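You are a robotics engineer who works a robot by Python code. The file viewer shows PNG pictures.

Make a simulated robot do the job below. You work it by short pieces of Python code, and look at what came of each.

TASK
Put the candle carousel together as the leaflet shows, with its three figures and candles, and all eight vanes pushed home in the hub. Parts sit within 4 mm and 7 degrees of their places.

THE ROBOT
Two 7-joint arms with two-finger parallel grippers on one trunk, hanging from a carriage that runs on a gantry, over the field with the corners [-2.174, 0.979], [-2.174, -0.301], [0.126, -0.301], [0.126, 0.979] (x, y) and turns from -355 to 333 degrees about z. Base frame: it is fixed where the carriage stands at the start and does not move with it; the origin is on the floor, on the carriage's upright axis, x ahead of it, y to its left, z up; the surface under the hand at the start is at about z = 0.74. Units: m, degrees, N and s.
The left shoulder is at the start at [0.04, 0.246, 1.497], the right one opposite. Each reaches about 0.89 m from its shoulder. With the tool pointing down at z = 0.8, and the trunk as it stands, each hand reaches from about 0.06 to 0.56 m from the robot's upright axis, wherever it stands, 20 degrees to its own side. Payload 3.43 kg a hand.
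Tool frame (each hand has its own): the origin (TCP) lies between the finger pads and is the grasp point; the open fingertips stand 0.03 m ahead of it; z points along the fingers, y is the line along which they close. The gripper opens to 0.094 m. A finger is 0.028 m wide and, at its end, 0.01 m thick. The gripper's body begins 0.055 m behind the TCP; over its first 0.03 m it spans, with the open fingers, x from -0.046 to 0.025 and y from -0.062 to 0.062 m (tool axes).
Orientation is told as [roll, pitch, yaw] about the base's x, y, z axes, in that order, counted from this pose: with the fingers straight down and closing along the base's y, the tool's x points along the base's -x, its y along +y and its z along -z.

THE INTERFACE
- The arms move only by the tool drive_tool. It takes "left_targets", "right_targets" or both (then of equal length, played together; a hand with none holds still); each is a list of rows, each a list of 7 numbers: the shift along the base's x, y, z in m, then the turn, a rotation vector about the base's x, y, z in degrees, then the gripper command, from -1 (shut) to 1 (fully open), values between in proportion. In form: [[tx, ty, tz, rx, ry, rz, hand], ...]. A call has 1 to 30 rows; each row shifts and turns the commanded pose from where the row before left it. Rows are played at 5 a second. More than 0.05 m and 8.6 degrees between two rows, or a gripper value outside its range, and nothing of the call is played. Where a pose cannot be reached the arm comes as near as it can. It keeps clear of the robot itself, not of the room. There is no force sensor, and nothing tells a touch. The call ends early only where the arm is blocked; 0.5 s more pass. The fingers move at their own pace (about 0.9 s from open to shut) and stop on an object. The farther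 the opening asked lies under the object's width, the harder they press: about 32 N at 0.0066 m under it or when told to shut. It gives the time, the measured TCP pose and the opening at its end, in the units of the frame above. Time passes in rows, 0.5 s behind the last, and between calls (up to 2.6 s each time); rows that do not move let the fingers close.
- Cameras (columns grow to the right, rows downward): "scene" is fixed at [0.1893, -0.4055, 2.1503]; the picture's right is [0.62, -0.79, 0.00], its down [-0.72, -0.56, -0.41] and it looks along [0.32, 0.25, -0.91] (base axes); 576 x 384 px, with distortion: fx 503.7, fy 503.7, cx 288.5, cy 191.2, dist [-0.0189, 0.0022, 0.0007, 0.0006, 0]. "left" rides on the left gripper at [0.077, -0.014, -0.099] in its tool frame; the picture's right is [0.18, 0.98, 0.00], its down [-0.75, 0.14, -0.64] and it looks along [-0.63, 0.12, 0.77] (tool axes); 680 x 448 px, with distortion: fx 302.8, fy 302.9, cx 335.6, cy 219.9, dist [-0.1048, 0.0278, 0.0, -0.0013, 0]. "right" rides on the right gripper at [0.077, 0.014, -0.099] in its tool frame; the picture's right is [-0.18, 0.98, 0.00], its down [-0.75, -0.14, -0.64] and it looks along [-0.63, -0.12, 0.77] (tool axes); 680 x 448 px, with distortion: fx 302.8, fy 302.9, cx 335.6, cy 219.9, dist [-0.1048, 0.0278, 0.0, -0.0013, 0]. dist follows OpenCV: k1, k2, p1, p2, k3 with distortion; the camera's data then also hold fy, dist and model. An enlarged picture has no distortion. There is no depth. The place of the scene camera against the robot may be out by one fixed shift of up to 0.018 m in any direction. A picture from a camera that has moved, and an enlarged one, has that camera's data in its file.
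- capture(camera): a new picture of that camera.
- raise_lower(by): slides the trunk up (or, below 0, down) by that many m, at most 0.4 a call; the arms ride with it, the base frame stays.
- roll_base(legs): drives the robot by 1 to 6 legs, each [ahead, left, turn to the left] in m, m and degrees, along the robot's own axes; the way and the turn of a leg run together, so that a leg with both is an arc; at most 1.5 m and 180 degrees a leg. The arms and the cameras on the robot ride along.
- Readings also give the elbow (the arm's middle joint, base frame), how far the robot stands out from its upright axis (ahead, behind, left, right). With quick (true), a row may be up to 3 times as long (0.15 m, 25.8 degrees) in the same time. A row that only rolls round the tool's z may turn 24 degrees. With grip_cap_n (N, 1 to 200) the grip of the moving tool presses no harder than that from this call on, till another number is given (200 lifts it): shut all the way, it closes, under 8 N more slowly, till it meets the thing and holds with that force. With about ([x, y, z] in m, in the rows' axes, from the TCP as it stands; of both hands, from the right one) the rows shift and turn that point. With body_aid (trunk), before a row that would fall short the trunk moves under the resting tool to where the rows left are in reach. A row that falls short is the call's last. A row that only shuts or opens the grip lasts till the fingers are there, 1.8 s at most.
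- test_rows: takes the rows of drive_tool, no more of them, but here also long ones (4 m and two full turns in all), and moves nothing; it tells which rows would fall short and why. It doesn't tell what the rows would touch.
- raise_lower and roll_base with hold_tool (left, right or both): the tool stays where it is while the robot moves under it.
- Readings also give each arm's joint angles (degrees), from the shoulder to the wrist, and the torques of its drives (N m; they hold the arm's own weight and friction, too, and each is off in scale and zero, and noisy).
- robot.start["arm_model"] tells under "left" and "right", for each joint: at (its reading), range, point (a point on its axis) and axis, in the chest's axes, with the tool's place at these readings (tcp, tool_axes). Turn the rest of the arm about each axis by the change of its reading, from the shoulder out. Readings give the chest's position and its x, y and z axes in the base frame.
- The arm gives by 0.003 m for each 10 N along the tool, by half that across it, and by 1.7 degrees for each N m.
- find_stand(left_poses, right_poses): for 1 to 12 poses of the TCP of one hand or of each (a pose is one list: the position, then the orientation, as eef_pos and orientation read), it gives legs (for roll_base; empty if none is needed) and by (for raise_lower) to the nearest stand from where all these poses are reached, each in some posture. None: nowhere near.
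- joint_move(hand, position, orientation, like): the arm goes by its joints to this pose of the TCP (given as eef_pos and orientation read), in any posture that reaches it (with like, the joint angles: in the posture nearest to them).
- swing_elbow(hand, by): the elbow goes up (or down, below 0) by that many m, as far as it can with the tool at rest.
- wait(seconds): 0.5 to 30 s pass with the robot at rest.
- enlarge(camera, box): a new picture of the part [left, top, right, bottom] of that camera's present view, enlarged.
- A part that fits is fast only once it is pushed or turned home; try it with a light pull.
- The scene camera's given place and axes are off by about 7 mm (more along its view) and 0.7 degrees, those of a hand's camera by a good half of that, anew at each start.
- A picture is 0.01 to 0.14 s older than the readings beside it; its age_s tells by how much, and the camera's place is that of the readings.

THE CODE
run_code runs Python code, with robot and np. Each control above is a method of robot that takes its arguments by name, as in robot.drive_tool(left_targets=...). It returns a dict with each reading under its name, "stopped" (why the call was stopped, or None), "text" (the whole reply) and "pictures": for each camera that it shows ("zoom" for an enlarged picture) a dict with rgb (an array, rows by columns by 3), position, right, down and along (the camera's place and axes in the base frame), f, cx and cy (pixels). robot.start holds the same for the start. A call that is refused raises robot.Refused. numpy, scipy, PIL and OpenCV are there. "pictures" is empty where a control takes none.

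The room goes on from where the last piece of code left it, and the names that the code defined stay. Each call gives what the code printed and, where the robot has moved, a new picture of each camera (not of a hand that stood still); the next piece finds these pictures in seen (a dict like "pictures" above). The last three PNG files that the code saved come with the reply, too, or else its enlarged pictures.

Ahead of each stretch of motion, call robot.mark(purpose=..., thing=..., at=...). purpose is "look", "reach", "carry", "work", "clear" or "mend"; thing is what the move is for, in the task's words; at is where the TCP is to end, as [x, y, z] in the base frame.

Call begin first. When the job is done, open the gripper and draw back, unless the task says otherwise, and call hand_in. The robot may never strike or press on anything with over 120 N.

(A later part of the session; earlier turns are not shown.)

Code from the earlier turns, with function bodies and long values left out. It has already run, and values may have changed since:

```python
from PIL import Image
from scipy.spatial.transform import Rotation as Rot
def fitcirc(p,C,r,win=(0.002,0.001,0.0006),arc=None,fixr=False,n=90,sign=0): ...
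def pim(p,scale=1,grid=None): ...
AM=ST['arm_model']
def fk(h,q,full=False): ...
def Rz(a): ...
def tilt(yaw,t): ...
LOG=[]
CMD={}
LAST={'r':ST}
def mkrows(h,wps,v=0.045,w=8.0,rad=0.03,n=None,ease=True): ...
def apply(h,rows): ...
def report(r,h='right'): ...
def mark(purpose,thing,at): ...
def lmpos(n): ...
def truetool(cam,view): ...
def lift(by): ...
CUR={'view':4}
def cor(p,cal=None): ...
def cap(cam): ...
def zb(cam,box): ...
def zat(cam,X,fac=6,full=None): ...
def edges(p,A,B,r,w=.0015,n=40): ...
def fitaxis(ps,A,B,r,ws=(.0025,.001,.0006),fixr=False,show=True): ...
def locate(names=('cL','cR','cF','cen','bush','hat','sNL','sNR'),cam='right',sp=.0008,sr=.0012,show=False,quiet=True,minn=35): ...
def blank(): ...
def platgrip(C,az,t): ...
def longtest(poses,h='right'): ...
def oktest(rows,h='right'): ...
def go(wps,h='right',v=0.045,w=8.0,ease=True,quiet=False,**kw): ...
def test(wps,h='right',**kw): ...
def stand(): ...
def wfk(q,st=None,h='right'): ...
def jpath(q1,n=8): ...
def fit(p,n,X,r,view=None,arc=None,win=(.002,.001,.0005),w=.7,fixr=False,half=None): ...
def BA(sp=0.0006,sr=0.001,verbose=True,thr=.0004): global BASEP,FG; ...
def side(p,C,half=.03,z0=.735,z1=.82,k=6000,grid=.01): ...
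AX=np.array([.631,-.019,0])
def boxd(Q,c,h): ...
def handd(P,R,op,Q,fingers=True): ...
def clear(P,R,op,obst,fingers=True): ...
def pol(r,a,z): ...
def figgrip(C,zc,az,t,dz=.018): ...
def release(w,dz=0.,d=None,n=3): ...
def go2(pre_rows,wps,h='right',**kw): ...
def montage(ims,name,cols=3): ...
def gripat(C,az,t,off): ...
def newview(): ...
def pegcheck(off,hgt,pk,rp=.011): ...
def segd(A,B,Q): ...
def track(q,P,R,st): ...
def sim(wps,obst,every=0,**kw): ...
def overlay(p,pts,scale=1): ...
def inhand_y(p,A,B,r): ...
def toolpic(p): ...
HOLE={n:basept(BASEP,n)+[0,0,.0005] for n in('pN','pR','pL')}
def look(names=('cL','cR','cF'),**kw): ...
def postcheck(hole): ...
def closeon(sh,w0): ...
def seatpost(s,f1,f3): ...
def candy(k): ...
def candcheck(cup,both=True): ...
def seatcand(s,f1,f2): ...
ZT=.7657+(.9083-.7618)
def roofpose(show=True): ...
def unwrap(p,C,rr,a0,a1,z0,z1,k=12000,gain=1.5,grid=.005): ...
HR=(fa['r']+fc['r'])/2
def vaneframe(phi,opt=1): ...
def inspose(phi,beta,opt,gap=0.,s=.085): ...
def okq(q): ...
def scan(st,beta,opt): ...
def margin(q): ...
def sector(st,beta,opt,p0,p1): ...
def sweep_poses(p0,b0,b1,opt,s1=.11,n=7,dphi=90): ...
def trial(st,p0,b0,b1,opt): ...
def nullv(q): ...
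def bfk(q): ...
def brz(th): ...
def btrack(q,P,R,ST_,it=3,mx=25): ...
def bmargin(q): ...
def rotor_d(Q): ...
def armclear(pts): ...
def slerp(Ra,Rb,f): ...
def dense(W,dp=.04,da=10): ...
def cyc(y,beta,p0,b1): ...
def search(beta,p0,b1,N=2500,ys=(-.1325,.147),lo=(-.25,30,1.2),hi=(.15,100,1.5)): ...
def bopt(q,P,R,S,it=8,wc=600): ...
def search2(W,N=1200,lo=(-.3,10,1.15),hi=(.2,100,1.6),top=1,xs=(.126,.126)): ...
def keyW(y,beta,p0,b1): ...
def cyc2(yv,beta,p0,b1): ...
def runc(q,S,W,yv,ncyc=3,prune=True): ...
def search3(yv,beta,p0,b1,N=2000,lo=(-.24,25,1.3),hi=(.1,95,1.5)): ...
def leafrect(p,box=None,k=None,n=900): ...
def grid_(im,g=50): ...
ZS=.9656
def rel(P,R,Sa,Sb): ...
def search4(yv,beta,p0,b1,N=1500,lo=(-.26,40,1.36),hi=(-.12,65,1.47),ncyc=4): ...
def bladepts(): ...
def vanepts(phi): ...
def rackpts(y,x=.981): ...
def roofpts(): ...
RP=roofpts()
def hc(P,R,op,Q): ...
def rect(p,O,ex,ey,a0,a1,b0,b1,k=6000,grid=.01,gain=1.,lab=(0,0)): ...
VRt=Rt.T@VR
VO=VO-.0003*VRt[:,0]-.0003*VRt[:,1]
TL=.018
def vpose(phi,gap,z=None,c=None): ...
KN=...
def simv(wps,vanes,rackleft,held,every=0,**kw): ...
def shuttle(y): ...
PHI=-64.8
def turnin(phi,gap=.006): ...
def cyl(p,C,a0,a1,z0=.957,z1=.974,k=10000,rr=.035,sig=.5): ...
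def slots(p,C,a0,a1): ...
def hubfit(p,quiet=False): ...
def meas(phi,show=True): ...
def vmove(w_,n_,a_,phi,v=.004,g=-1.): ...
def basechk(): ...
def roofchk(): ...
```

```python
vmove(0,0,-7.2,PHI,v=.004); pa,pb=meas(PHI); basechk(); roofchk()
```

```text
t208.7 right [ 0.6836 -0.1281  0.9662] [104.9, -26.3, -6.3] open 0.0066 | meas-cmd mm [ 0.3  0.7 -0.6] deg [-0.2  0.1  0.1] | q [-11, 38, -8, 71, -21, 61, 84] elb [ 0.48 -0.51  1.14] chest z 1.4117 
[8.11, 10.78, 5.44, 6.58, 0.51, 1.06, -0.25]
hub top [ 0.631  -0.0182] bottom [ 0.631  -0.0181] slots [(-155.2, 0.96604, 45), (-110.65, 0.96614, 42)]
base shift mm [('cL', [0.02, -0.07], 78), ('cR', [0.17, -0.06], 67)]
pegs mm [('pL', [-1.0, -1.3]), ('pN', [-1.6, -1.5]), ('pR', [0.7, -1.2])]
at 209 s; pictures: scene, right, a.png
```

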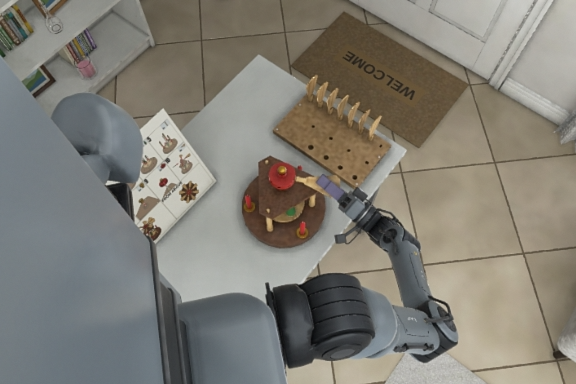

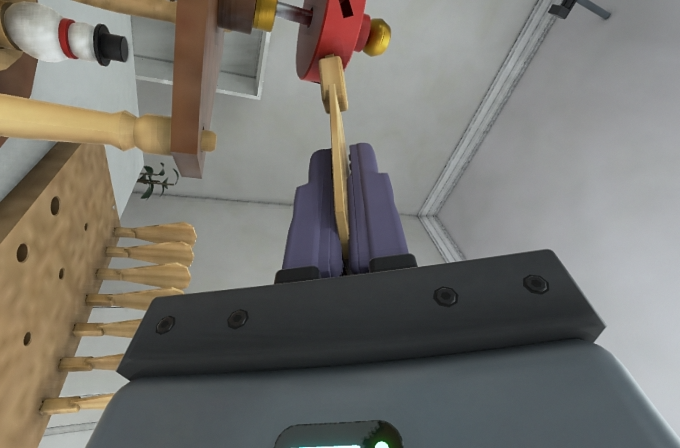

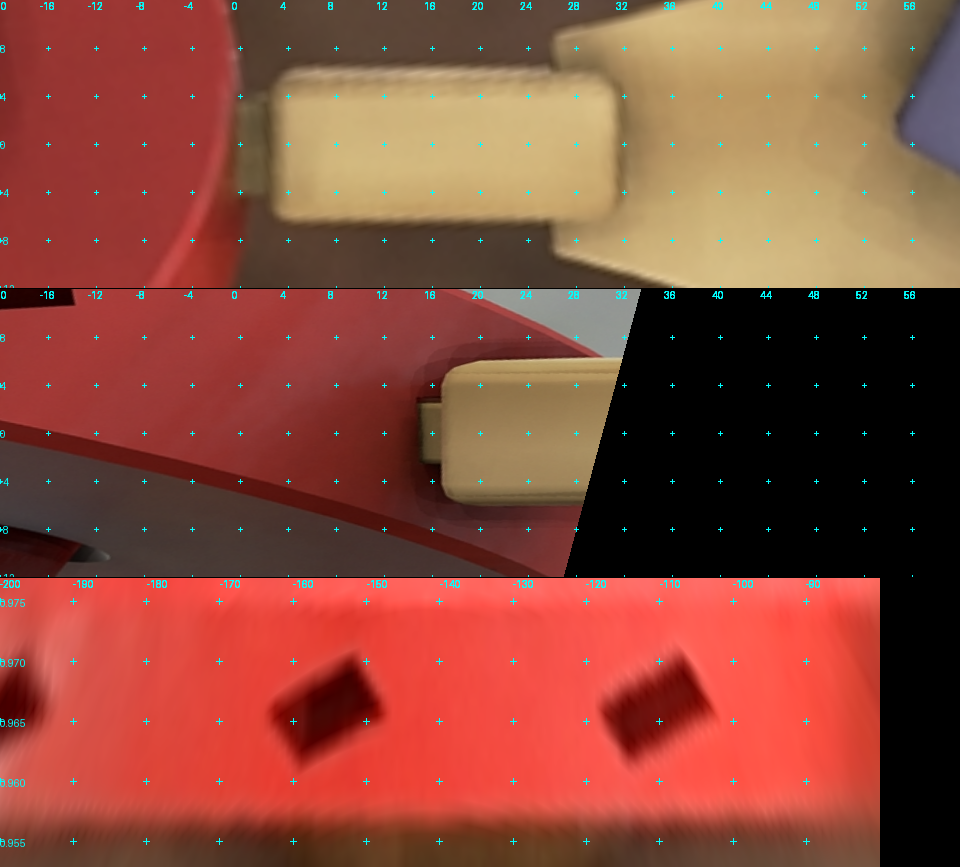

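```python
def JT(F,at=None):
    q=np.array(LAST['r']['right_joint angles']); st=stand(); p,R,pts,axs=fk('right',q,True); Rc=Rz(st[2]); X=p+R@VO if at is None else at
    return np.array([np.cross(axs[i],X-pts[i])@(Rc.T@F) for i in range(7)])
print(JT(vaneframe(PHI)[:,2]).round(3), JT(np.array([0,0,1.])).round(3))
for l in LOG[-8:]: print(l[2]['clock'],l[2]['right_joint torques'],l[2]['right_joint angles'])
pr=cap('right'); pz=zb('right',[150,0,400,165]); montage([pim(pz,2)],'a.png')
```

```text
[ 0.189 -0.314 -0.267  0.297 -0.08  -0.008  0.   ] [0.437 0.042 0.276 0.4   0.046 0.243 0.034]
200.9 [7.74, 12.42, 5.21, 5.97, 0.43, 0.99, -0.25] [-12.2, 38.8, -5.8, 68.9, -23.8, 63.8, 82.5]
202.0 [7.88, 11.95, 4.95, 6.47, 0.44, 1.1, -0.26] [-12.2, 38.7, -5.6, 69.6, -23.9, 63.0, 82.6]
203.3 [7.11, 10.19, 5.99, 6.66, 0.55, 0.83, -0.29] [-11.7, 37.9, -6.1, 70.1, -23.8, 61.9, 82.3]
204.2 [8.16, 10.77, 5.26, 6.57, 0.54, 0.98, -0.28] [-11.3, 37.3, -6.4, 70.7, -23.7, 60.8, 82.1]
205.1 [8.1, 10.29, 4.89, 6.71, 0.33, 0.94, -0.28] [-11.1, 37.1, -6.5, 70.7, -23.7, 60.5, 82.0]
206.0 [8.23, 11.03, 5.22, 6.71, 0.41, 1.06, -0.35] [-11.3, 37.5, -6.3, 70.4, -23.8, 61.1, 82.0]
207.5 [7.76, 11.32, 5.78, 7.66, 0.32, 0.92, -0.21] [-11.0, 37.5, -8.0, 71.2, -20.8, 60.4, 83.8]
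208.7 [8.11, 10.78, 5.44, 6.58, 0.51, 1.06, -0.25] [-11.4, 38.0, -7.6, 70.8, -21.0, 61.2, 84.0]
at 209 s; pictures: a.png
```

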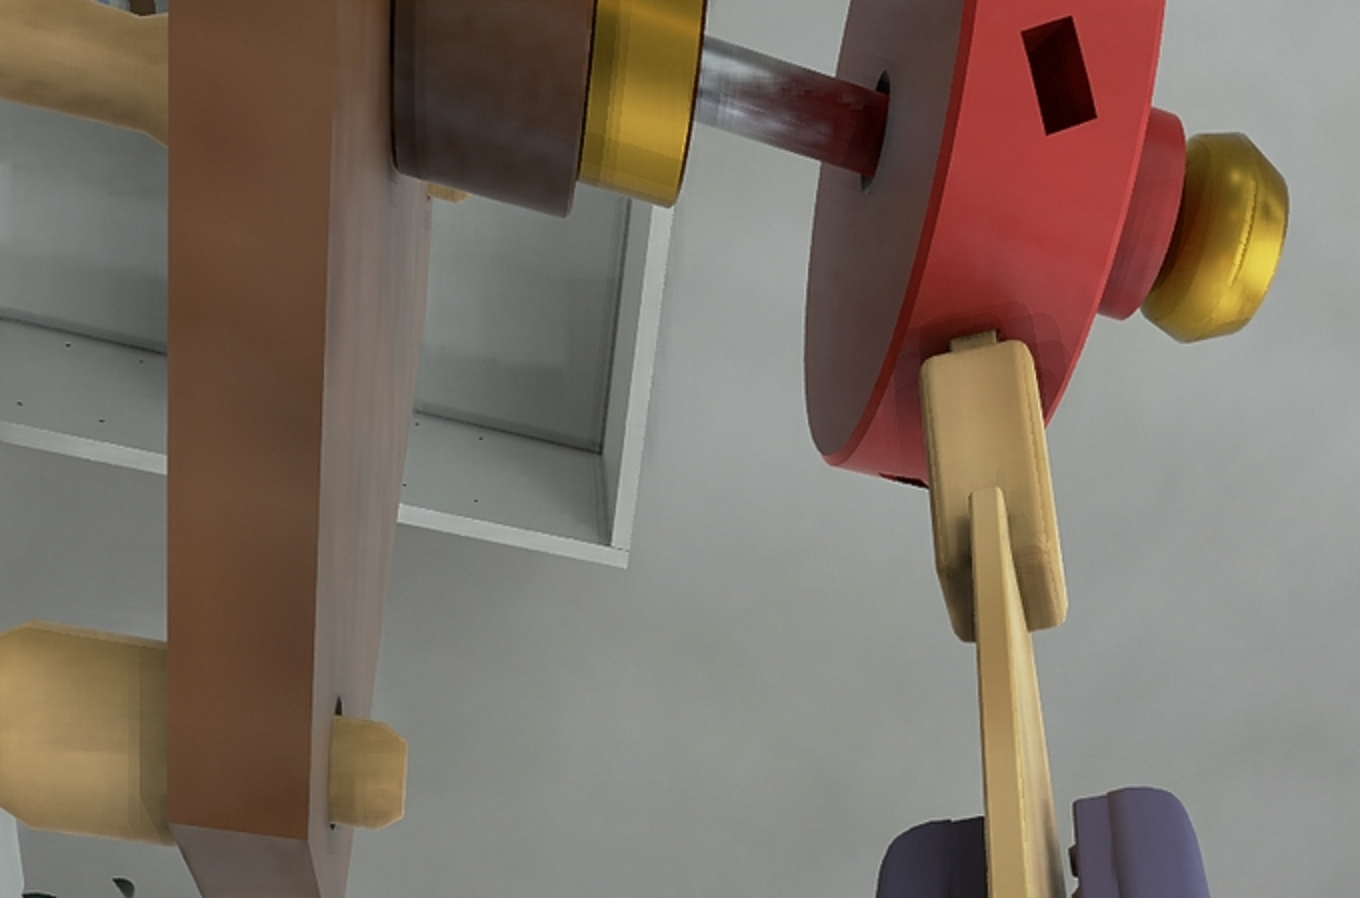

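```python
TQ0=np.mean([l[2]['right_joint torques'] for l in LOG[-7:]],0); JA=JT(vaneframe(PHI)[:,2]); H0=np.array([.6308,-.0187])
def force(): d=np.array(LAST['r']['right_joint torques'])-TQ0; return round(float(d[:4]@JA[:4]/(JA[:4]@JA[:4])),1)
def hubfit(p,quiet=False):
    C=np.array([AX[0],AX[1]])
    f=fitcirc(p,(*C,.975),HR,win=(.008,.004,.002,.001,.0006),arc=(10,200),fixr=True,sign=0); C=f['C'][:2]
    f=fitcirc(p,(*C,.975),HR,win=(.002,.001,.0006),arc=(-40,120),fixr=True); f2=fitcirc(p,(*C,.9565),HR,win=(.002,.001,.0006),arc=(160,285),fixr=True)
    s=slots(p,(f['C']+f2['C'])/2,-200,-80); print('hub top',f['C'][:2].round(5),'bottom',f2['C'][:2].round(5),'slots',s); return (f['C']+f2['C'])/2,s
vmove(0,0,2.7+8,PHI,v=.003); pa,pb=meas(PHI); basechk(); roofchk(); print('F',force(),'hub shift',(CUR['C'][:2]-H0)@vaneframe(PHI)[:2,2]*1e3)
```

```text
t210.0 right [ 0.679  -0.1211  0.9659] [104.9, -26.3, -6.3] open 0.0066 | meas-cmd mm [ 0.2 -2.  -0.9] deg [-0.2  0.1  0.1] | q [-11, 37, -8, 71, -21, 60, 84] elb [ 0.48 -0.51  1.14] chest z 1.4126 
[8.51, 10.11, 4.43, 8.23, 0.23, 0.87, -0.26]
hub top [ 0.628  -0.0131] bottom [ 0.628  -0.0128] slots [(-154.52, 0.9661, 44), (-109.86, 0.96655, 42)]
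base shift mm [('cL', [0.04, -0.05], 78), ('cR', [0.17, -0.06], 66)]
pegs mm [('pL', [-3.3, 3.1]), ('pN', [-3.7, 2.5]), ('pR', [-2.0, -2.0])]
F 3.6 hub shift 6.41772230598115
at 210 s; pictures: scene, right, a.png
```

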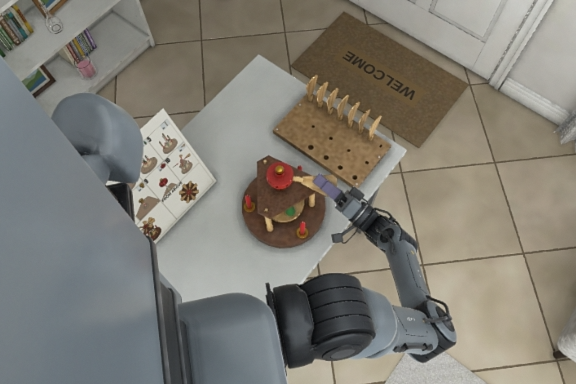

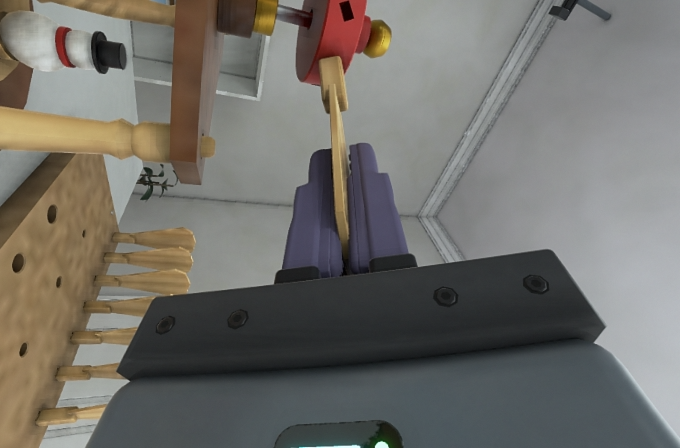

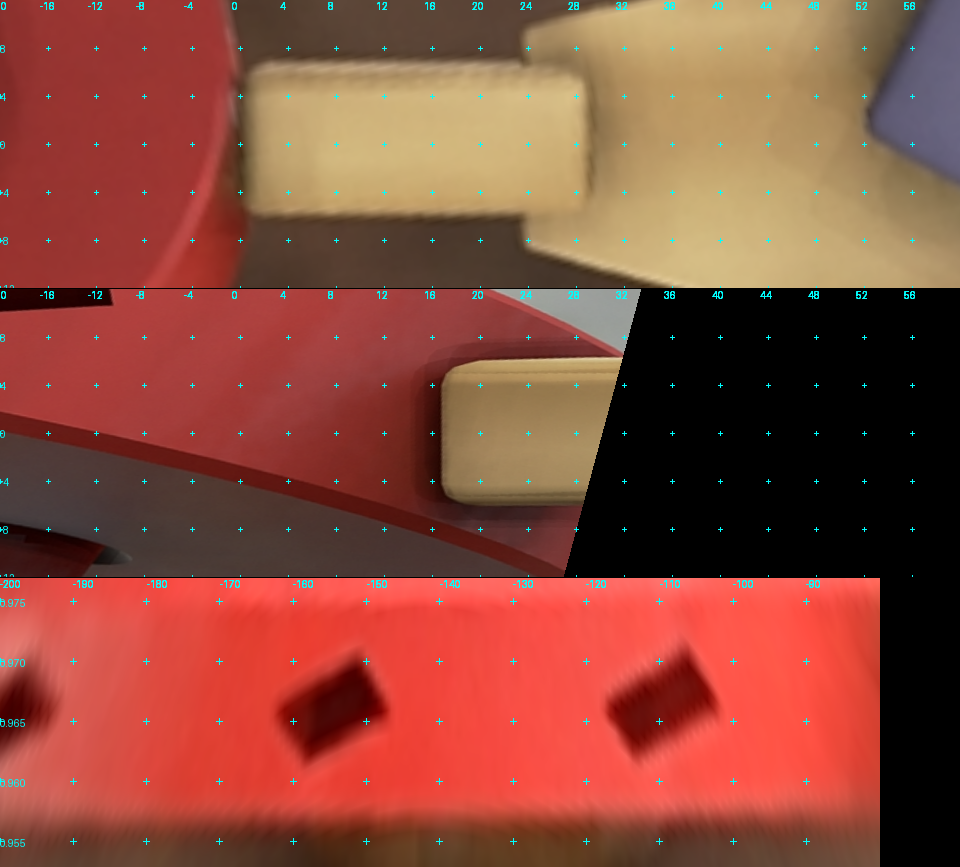

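```python
vmove(0,0,2.2,PHI,v=.003); pa,pb=meas(PHI); basechk(); print('F',force(),'hub shift',(CUR['C'][:2]-H0)@vaneframe(PHI)[:2,2]*1e3)
```

```text
t210.8 right [ 0.6799 -0.1194  0.9667] [105.0, -26.3, -6.4] open 0.0066 | meas-cmd mm [ 2.1 -2.3 -0.1] deg [-0.1  0.1  0. ] | q [-11, 37, -8, 72, -21, 60, 84] elb [ 0.48 -0.5   1.14] chest z 1.4126 
[8.23, 8.81, 4.09, 8.13, 0.18, 0.88, -0.35]
hub top [ 0.6274 -0.0116] bottom [ 0.6274 -0.0114] slots [(-155.01, 0.96613, 44), (-110.39, 0.96664, 43)]
base shift mm [('cL', [-0.26, 0.55], 73), ('cR', [-0.22, 0.54], 69)]
F 5.0 hub shift 7.955229499135226
at 211 s; pictures: scene, a.png
```

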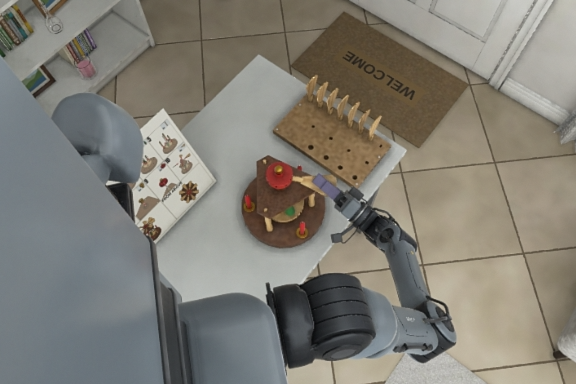

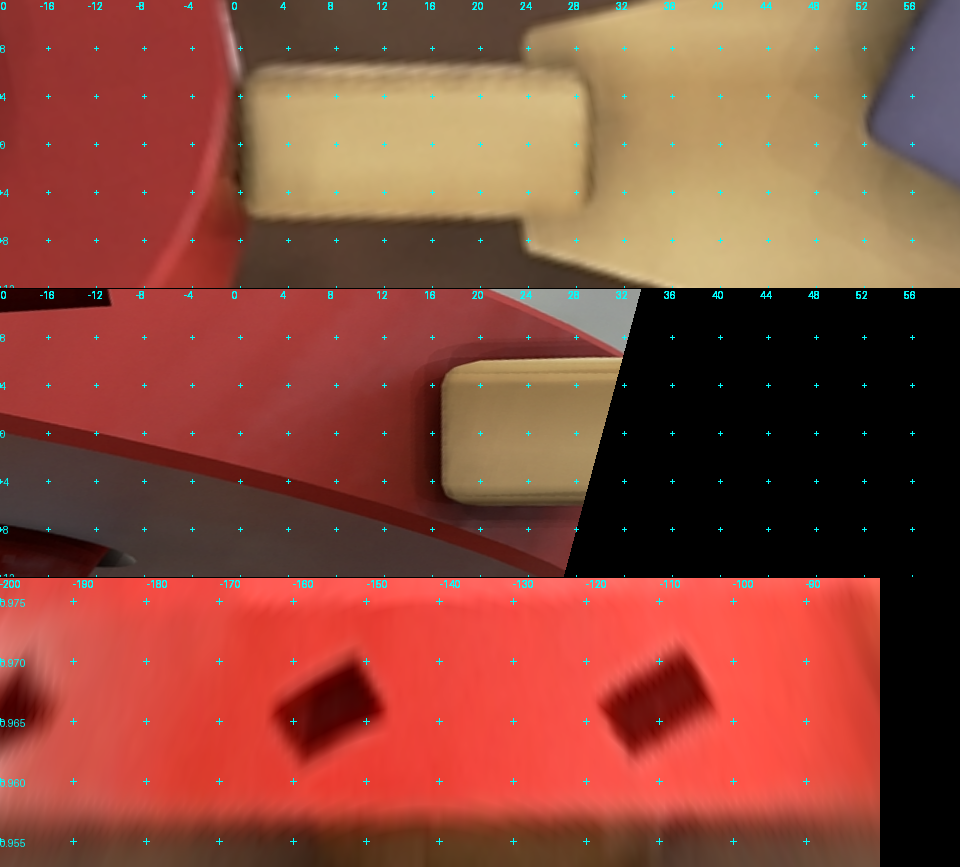

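```python
vmove(0,0,-12.5,PHI,v=.005); pa,pb=meas(PHI); basechk(); print('F',force(),'hub shift',(CUR['C'][:2]-H0)@vaneframe(PHI)[:2,2]*1e3)
```

```text
t212.0 right [ 0.6834 -0.1286  0.967 ] [104.9, -26.4, -6.3] open 0.0066 | meas-cmd mm [ 0.3 -0.2  0.2] deg [-0.2 -0.   0.1] | q [-11, 38, -8, 71, -21, 61, 84] elb [ 0.48 -0.51  1.14] chest z 1.4126 
[8.34, 10.87, 4.78, 6.61, 0.49, 1.08, -0.35]
hub top [ 0.6302 -0.0175] bottom [ 0.6302 -0.0172] slots [(-155.04, 0.96611, 44), (-110.48, 0.96645, 41)]
base shift mm [('cL', [-0.34, 0.67], 75), ('cR', [-0.3, 0.67], 67)]
F 0.7 hub shift 1.4946177979549011
at 212 s; pictures: scene, right, a.png
```

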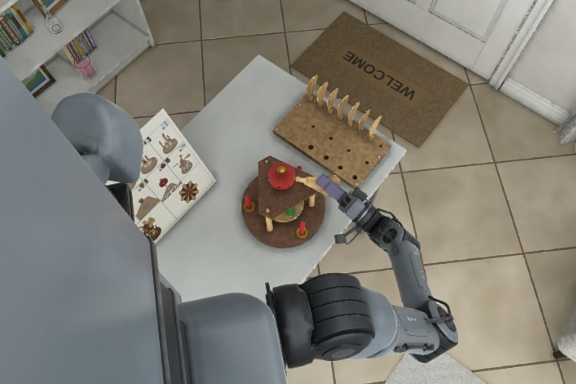

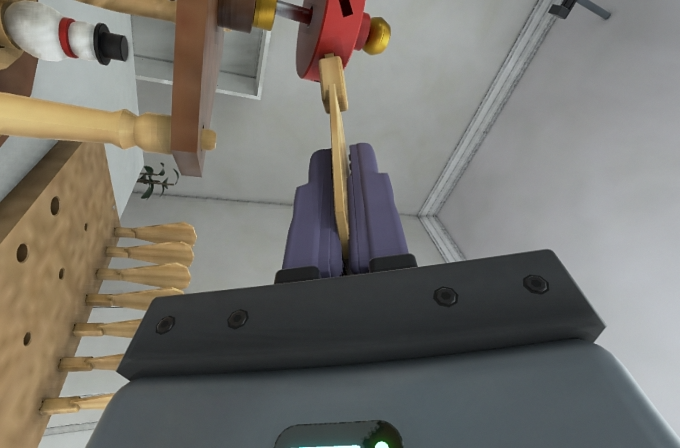

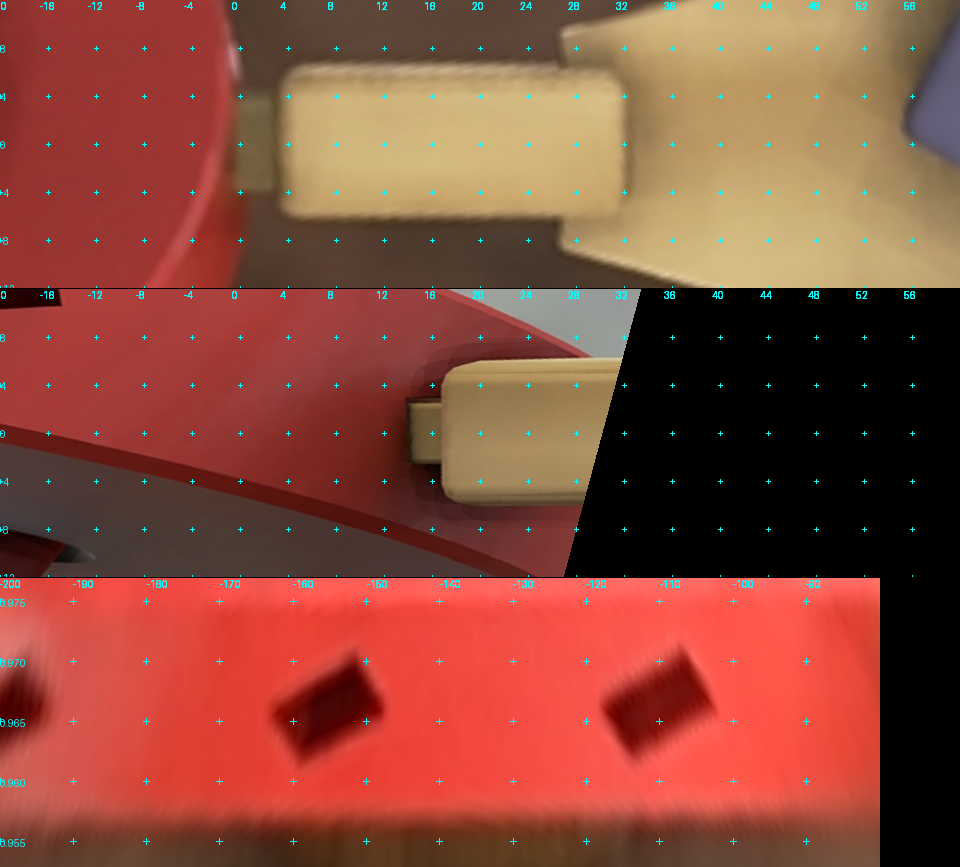

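```python
def trackh(h,q,P,R,st):
    C=np.array([st[0],st[1],st[3]]); Rc=Rz(st[2]); Pd=Rc.T@(P-C); Rd=Rc.T@R; rg=np.array(AM[h]['range'])
    for k in range(8):
        p,Rt,pts,axs=fk(h,q,True); e=np.r_[Pd-p,.3*Rot.from_matrix(Rd@Rt.T).as_rotvec()]; J=np.r_[np.cross(axs,p-pts).T,.3*axs.T]
        q=np.clip(q+np.degrees(J.T@np.linalg.solve(J@J.T+1e-4*np.eye(6),e)),rg[:,0],rg[:,1])
    return q
LEAF=np.array([(x,.2+.155*f,.745+.265*f) for x in np.linspace(.157,.573,30) for f in np.linspace(0,1,15)])
def siml(wps,every=2,vanes=(),**kw):
    rows=mkrows('left',wps,**kw); P,R=CMD['left']; q=np.array(LAST['r']['left_joint angles'],float); st=stand(); best={}
    ob={'roof':RP,'hub':KN,'leaf':LEAF}; ob.update({'v%d'%a:vanepts(a) for a in vanes})
    for i,rw in enumerate(rows):
        P=P+rw[:3]; R=Rot.from_rotvec(rw[3:6],degrees=True).as_matrix()@R; op=max(.047*(rw[6]+1),0); q=trackh('left',q,P,R,st); pts=wfk(q,st,'left')[2]
        for n,Q in ob.items():
            D=handd(P,R,op,Q); D['fore']=segd(pts[3],pts[5],Q)-.055; D['upper']=segd(pts[1],pts[3],Q)-.065; k=min(D,key=lambda k:D[k].min()); d=round(D[k].min()*1e3)
            if n not in best or d<best[n][1]: best[n]=(k,d,i)
        if every and (i%every==0 or i==len(rows)-1): print(i,q.round(0).astype(int).tolist(),pts[3].round(2))
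    print(len(rows),best); print(oktest(mkrows('left',wps,n=min(30,len(rows)),**kw),'left')[1][:300])
print(AM['left']['range'],CMD['left'],LAST['r']['left_eef_pos'],LAST['r']['left_orientation'])
HCUR=np.array([.6304,-.0178,.966]); av=vaneframe(PHI)[:,2]
RLB=tilt(PHI+90,50); PLB=HCUR+.035*av-RLB@np.array([0,-.010,.022]); print(PLB)
wl=[((.20,.33,1.20),tilt(60,45),-.2),((.47,.10,1.11),tilt(30,50),-1.),(PLB+.025*av+[-.01,0,.02],RLB,-1.),(PLB+.006*av,RLB,-1.,.015)]
siml(wl,vanes=(PHI,)); blank()
```

```text
[[-66.0, 170.0], [-23.0, 147.0], [-147.0, 147.0], [2.0, 144.0], [-84.0, 84.0], [-115.0, 115.0], [-172.0, 172.0]] (array([0.072 , 0.4568, 1.0812]), array([[-0.1661, -0.979 ,  0.118 ],
       [-0.8021,  0.2038,  0.5613],
       [-0.5736, -0.0014, -0.8192]])) [0.0717, 0.4576, 1.0803] [-0.2, -35.1, 78.3]
[0.596  0.0157 0.9801]
0 [6, 4, 23, 115, 6, -86, -2] [-0.03  0.03  1.08]
2 [3, 4, 16, 125, 5, -90, 0] [-0.04  0.01  1.08]
4 [3, 6, 6, 133, 4, -94, 5] [-0.04  0.02  1.08]
6 [2, 11, -7, 136, 1, -92, 15] [-0.06  0.03  1.08]
8 [6, 19, -23, 133, -2, -88, 31] [-0.08  0.07  1.09]
10 [16, 24, -41, 128, -4, -84, 45] [-0.07  0.12  1.12]
12 [28, 23, -58, 120, -4, -80, 54] [-0.02  0.15  1.14]
14 [37, 17, -71, 109, -1, -74, 58] [0.04 0.16 1.15]
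16 [41, 8, -81, 92, 4, -65, 60] [0.09 0.14 1.16]
18 [42, 1, -85, 79, 6, -59, 61] [0.12 0.11 1.16]
20 [42, -2, -86, 75, 7, -58, 61] [0.13 0.1  1.16]
21 {'roof': ('tip', 45, 20), 'hub': ('fing', -1, 20), 'leaf': ('tip', 93, 1), 'v-64': ('fing', 50, 20)}
every row is in reach
at 212 s; pictures: scene, z.png
```

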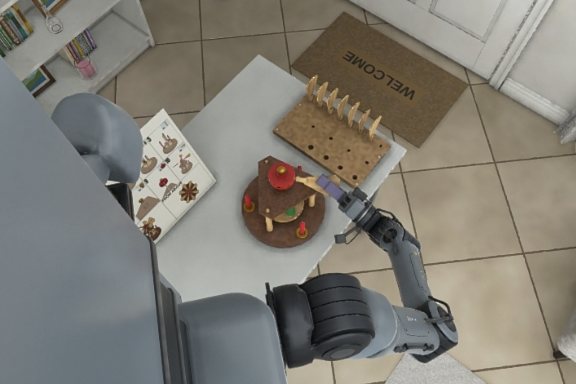

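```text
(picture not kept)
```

```python
RLB=tilt(PHI+85,48); PLB=HCUR+.035*av+[0,0,.002]-RLB@np.array([0,-.010,.026]); print(PLB)
wl=[((.22,.31,1.19),tilt(58,43),-.2),((.47,.10,1.10),tilt(28,48),-1.),(PLB+.028*av+[-.01,0,.02],RLB,-1.),(PLB+.009*av,RLB,-1.,.015)]
siml(wl,every=0,vanes=(PHI,))
mark('reach','hub (to steady it)',PLB)
r=go(wl,'left'); print(r['left_joint torques'])
pl=cap('left'); fs_=cap('scene'); pa=zat('scene',pol(.02,115,.97),6,fs_); pz=zb('left',[230,60,450,205])
montage([pim(pa,1.3),pim(pz)],'a.png',2)
```

```text
[0.5939 0.0166 0.9854]
20 {'roof': ('tip', 49, 19), 'hub': ('fing', 4, 19), 'leaf': ('tip', 88, 1), 'v-64': ('fing', 56, 19)}
every row is in reach
t216.3 left [0.5902 0.0248 0.9868] [0.3, -48.3, 20.3] open 0.0 | meas-cmd mm [0.1 0.1 1.4] deg [ 0.3 -0.2  0.3] | q [35, -1, -75, 78, 6, -56, 47] elb [0.11 0.09 1.14] chest z 1.4122 
[13.84, -11.88, 4.46, 5.05, 1.27, 0.52, -0.18]
at 216 s; pictures: scene, left, a.png
```

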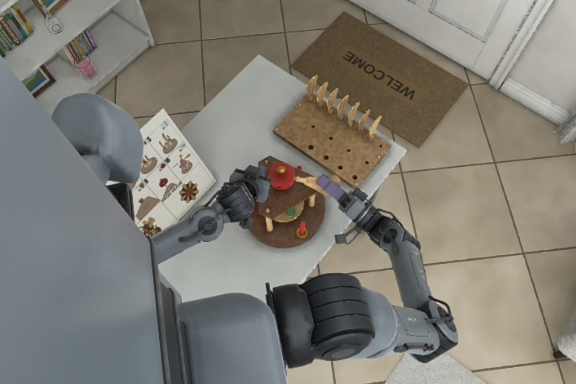

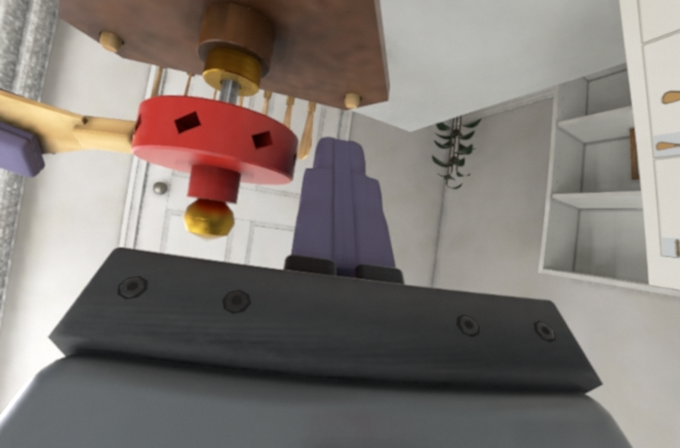

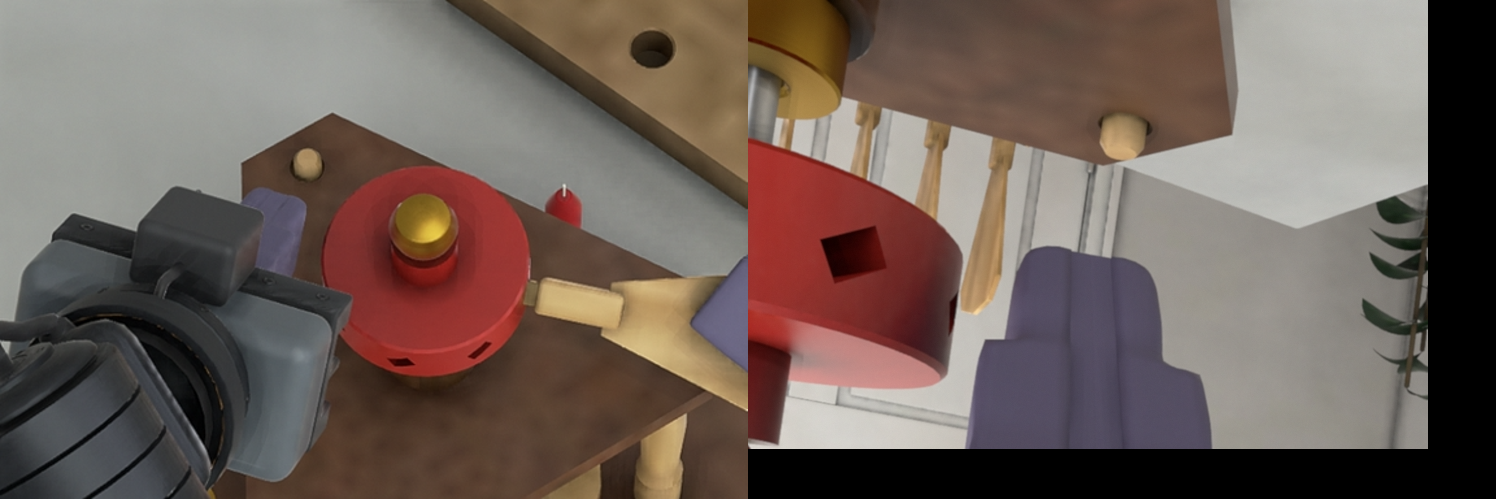

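```python
def both(dl,dr,n=4):
    L=[[*map(float,np.array(dl)/n),0,0,0,-1.]]*n; R_=[[*map(float,np.array(dr)/n),0,0,0,-1.]]*n
    r=robot.drive_tool(left_targets=L,right_targets=R_); apply('left',L); apply('right',R_); LAST['r']=r
    LOG.append(('right',CMD['right'],{k:v for k,v in r.items() if k!='pictures'},None))
    report(r); report(r,'left'); print(r['right_joint torques'],r['left_joint torques']); return r
def hubfit2(p):
    f=fitcirc(p,(H0[0],H0[1],.975),HR,win=(.005,.002,.001,.0006),arc=(-40,110),fixr=True); print('hub',f['C'][:2].round(5),'shift a,t',((f['C'][:2]-H0)@np.array([av[:2],[av[1],-av[0]]]).T*1e3).round(1)); return f['C']
def meas2():
    newview(); fs_=cap('scene'); pa=zat('scene',pol(.02,PHI,.97),6,fs_); C=hubfit2(pa); pb=zb('right',[272,0,385,75]); pz=zb('left',[90,60,380,251])
    V=vaneframe(PHI); O=np.array([C[0],C[1],ZS])-.035*V[:,2]
    im1=rect(pa,O+.0025*V[:,1],-V[:,2],V[:,0],-.02,.05,-.012,.012,k=12000,grid=.004)
    im3=rect(toolpic(pb),VO+TL*VRt[:,2]-.004*VRt[:,0],-VRt[:,2],VRt[:,1],-.02,.05,-.012,.012,k=12000,grid=.004)
    montage([pim(pa,1.2),pim(pz),im1,im3],'a.png',2); print('F',force())
mark('work','first vane',vpose(PHI,-TL)[0])
both(-av*(.0075+.0025),av*(.0034+.004),n=5); meas2()
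```

```text
t217.6 right [ 0.6799 -0.1231  0.9671] [105.0, -26.3, -6.5] open 0.0066 | meas-cmd mm [-0.1 -1.4  0.3] deg [-0.1  0.1 -0.1] | q [-11, 37, -8, 71, -21, 60, 84] elb [ 0.48 -0.51  1.14] chest z 1.4123 
t217.6 left [0.5936 0.018  0.9861] [0.3, -48.2, 20.4] open 0.0 | meas-cmd mm [-0.7  2.3  0.7] deg [ 0.3 -0.1  0.4] | q [35, -2, -76, 77, 7, -56, 47] elb [0.12 0.08 1.14] chest z 1.4123 
[8.11, 9.29, 4.26, 8.11, -0.02, 0.98, -0.26] [13.03, -15.35, 3.34, 6.18, 0.41, 0.93, -0.24]
hub [ 0.6295 -0.0155] shift a,t [3.4 0.2]
F 4.2
at 218 s; pictures: scene, right, left, a.png
```

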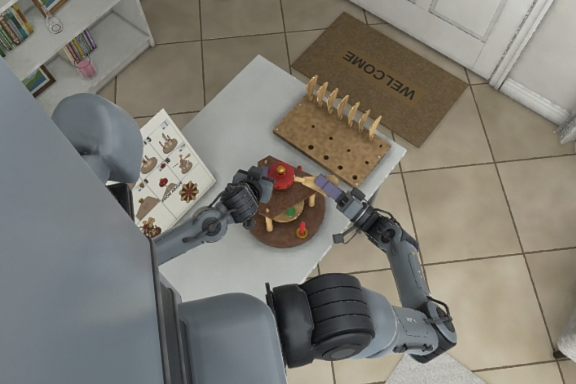

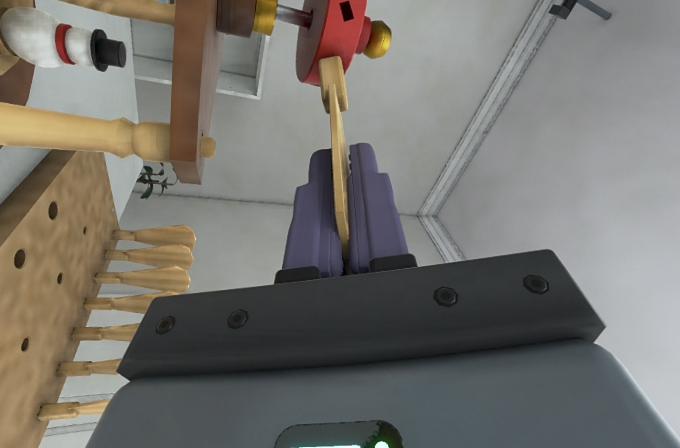

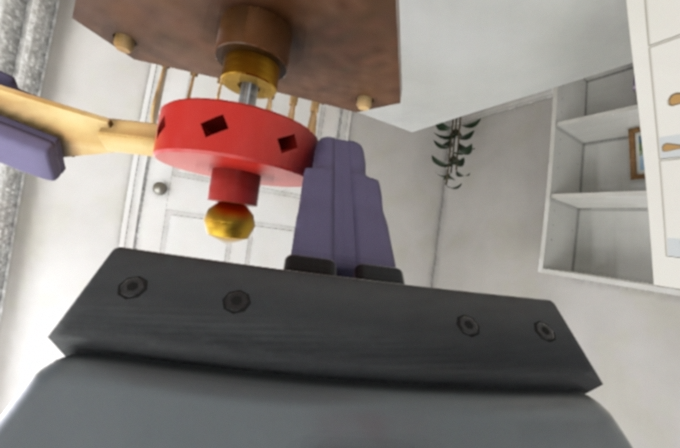

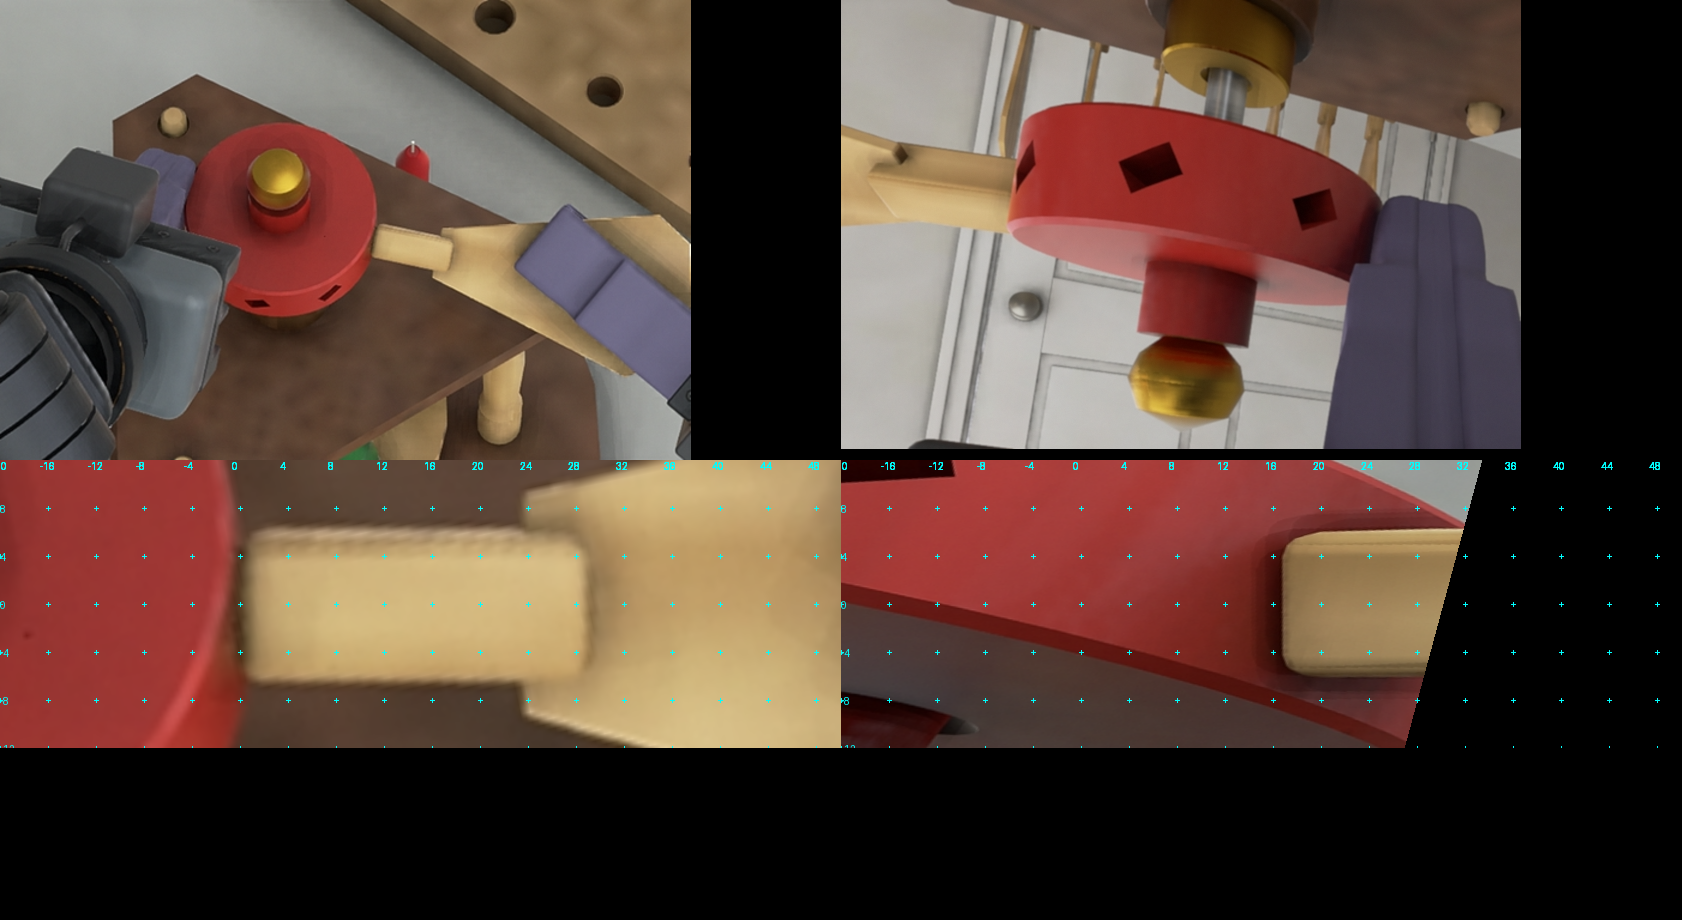

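```python
both(-av*.008,av*.0022,n=3); meas2()
```

```text
t218.5 right [ 0.683  -0.1257  0.9661] [105.0, -26.5, -6.7] open 0.0066 | meas-cmd mm [ 3.9 -6.  -0.7] deg [-0.1 -0.1 -0.3] | q [-12, 38, -7, 71, -21, 61, 84] elb [ 0.48 -0.51  1.14] chest z 1.4123 
t218.5 left [0.5956 0.0167 0.9863] [0.8, -48.3, 20.8] open 0.0 | meas-cmd mm [-2.1  8.3  0.9] deg [ 0.6 -0.1  1.2] | q [35, -3, -77, 76, 8, -56, 47] elb [0.12 0.08 1.14] chest z 1.4123 
[8.94, 6.27, 1.24, 10.22, -0.76, 0.69, -0.27] [10.47, -23.75, 1.12, 7.45, -1.6, 1.93, -0.28]
hub [ 0.6315 -0.017 ] shift a,t [1.2 1.3]
F 12.9
at 219 s; pictures: scene, a.png
```

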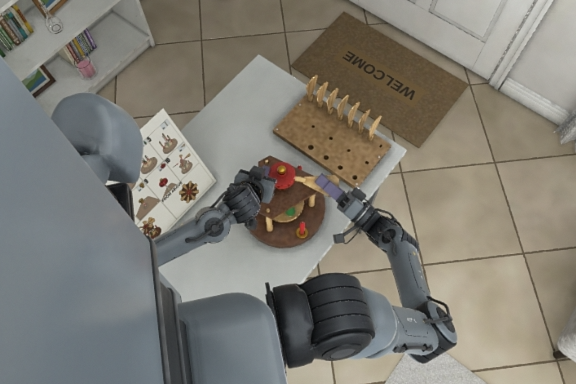

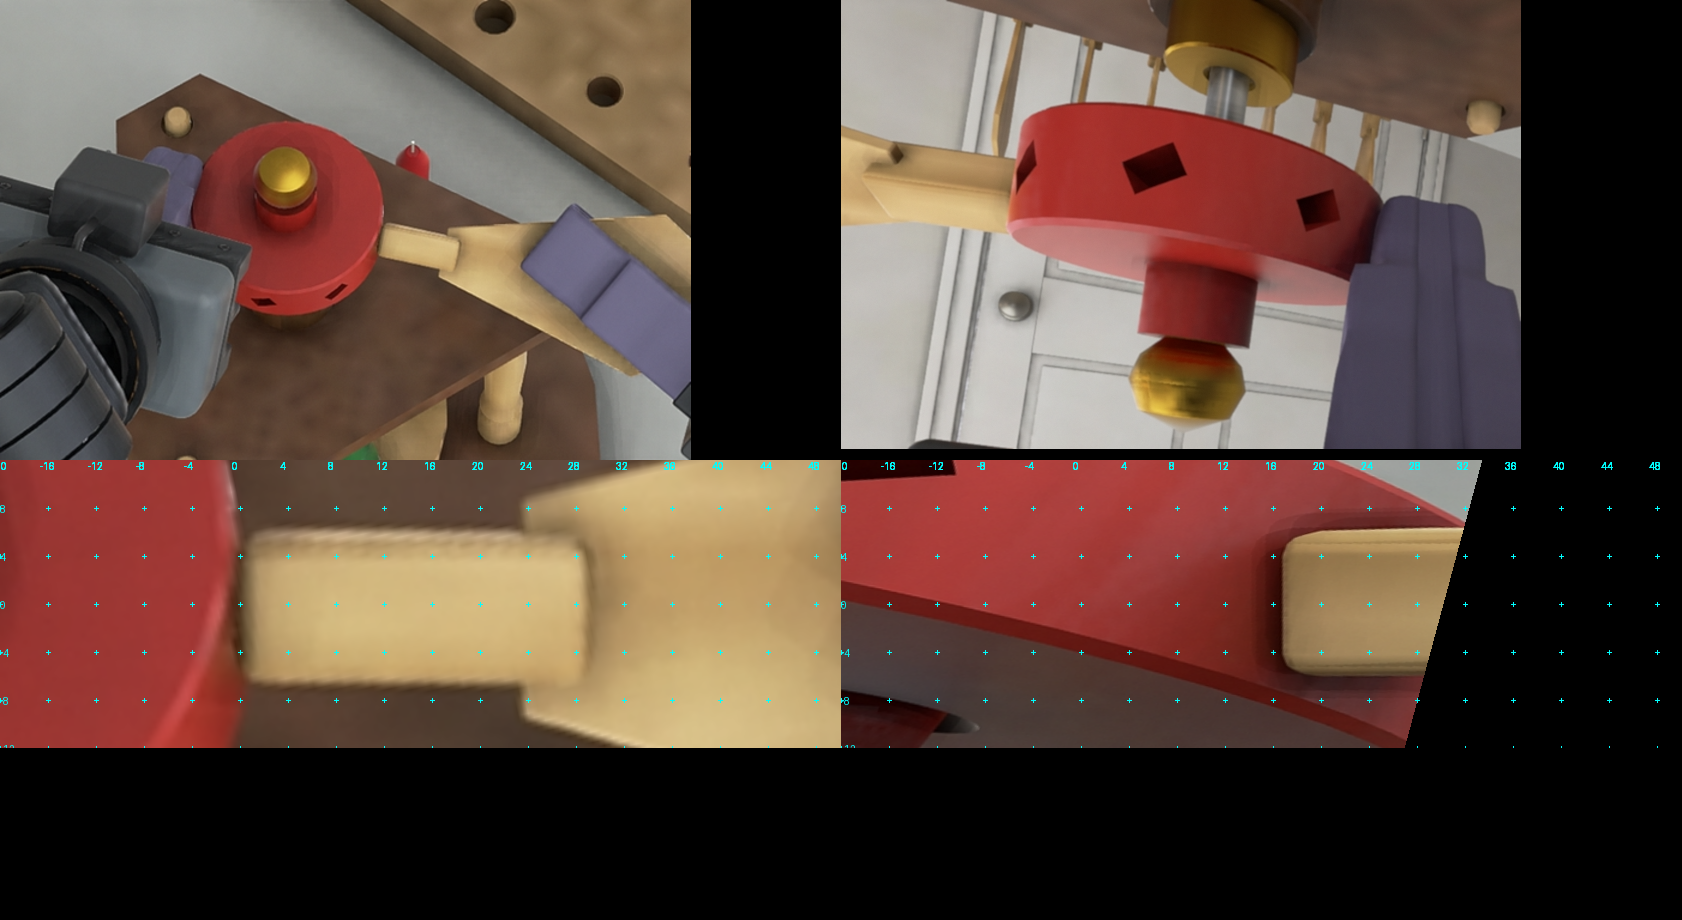

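```python
both(-av*.0052,av*.0038,n=3); meas2(); im_a=Image.open('a.png').copy()
both(av*.019,-av*(.0103+.0032),n=5); meas2(); basechk()
```

```text
t219.4 right [ 0.6833 -0.1254  0.9663] [104.7, -26.5, -6.7] open 0.0066 | meas-cmd mm [ 5.9 -9.1 -0.5] deg [-0.4 -0.1 -0.4] | q [-12, 38, -7, 71, -21, 60, 84] elb [ 0.48 -0.51  1.14] chest z 1.4123 
t219.4 left [0.5987 0.0176 0.9863] [1.1, -48.0, 20.9] open 0.0 | meas-cmd mm [-1.3 13.9  0.9] deg [0.7 0.3 1.5] | q [35, -3, -76, 76, 8, -57, 47] elb [0.12 0.08 1.14] chest z 1.4123 
[11.57, 4.0, -0.72, 13.02, -1.39, 0.75, -0.34] [8.28, -30.29, -0.58, 9.12, -3.33, 2.81, -0.29]
hub [ 0.6323 -0.0165] shift a,t [1.4 2.3]
F 21.6
t220.9 right [ 0.6825 -0.1289  0.9658] [104.9, -26.3, -6.3] open 0.0069 | meas-cmd mm [-0.7 -0.4 -1. ] deg [-0.2  0.1  0.1] | q [-11, 38, -7, 71, -21, 61, 84] elb [ 0.48 -0.51  1.14] chest z 1.4122 
t220.9 left [0.5922 0.0222 0.9862] [-0.1, -47.9, 20.1] open 0.0 | meas-cmd mm [0.3 1.3 0.8] deg [-0.1  0.1 -0.2] | q [34, -2, -74, 78, 6, -56, 46] elb [0.11 0.08 1.14] chest z 1.4122 
[7.83, 11.36, 5.55, 7.16, 0.53, 1.02, -0.3] [13.19, -10.99, 4.49, 5.3, 1.2, 0.54, -0.19]
hub [ 0.6308 -0.0182] shift a,t [0.4 0.2]
F -0.3
base shift mm [('cL', [2.03, -0.72], 35), ('cR', [-0.31, 0.66], 65)]
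at 221 s; pictures: scene, left, a.png
```

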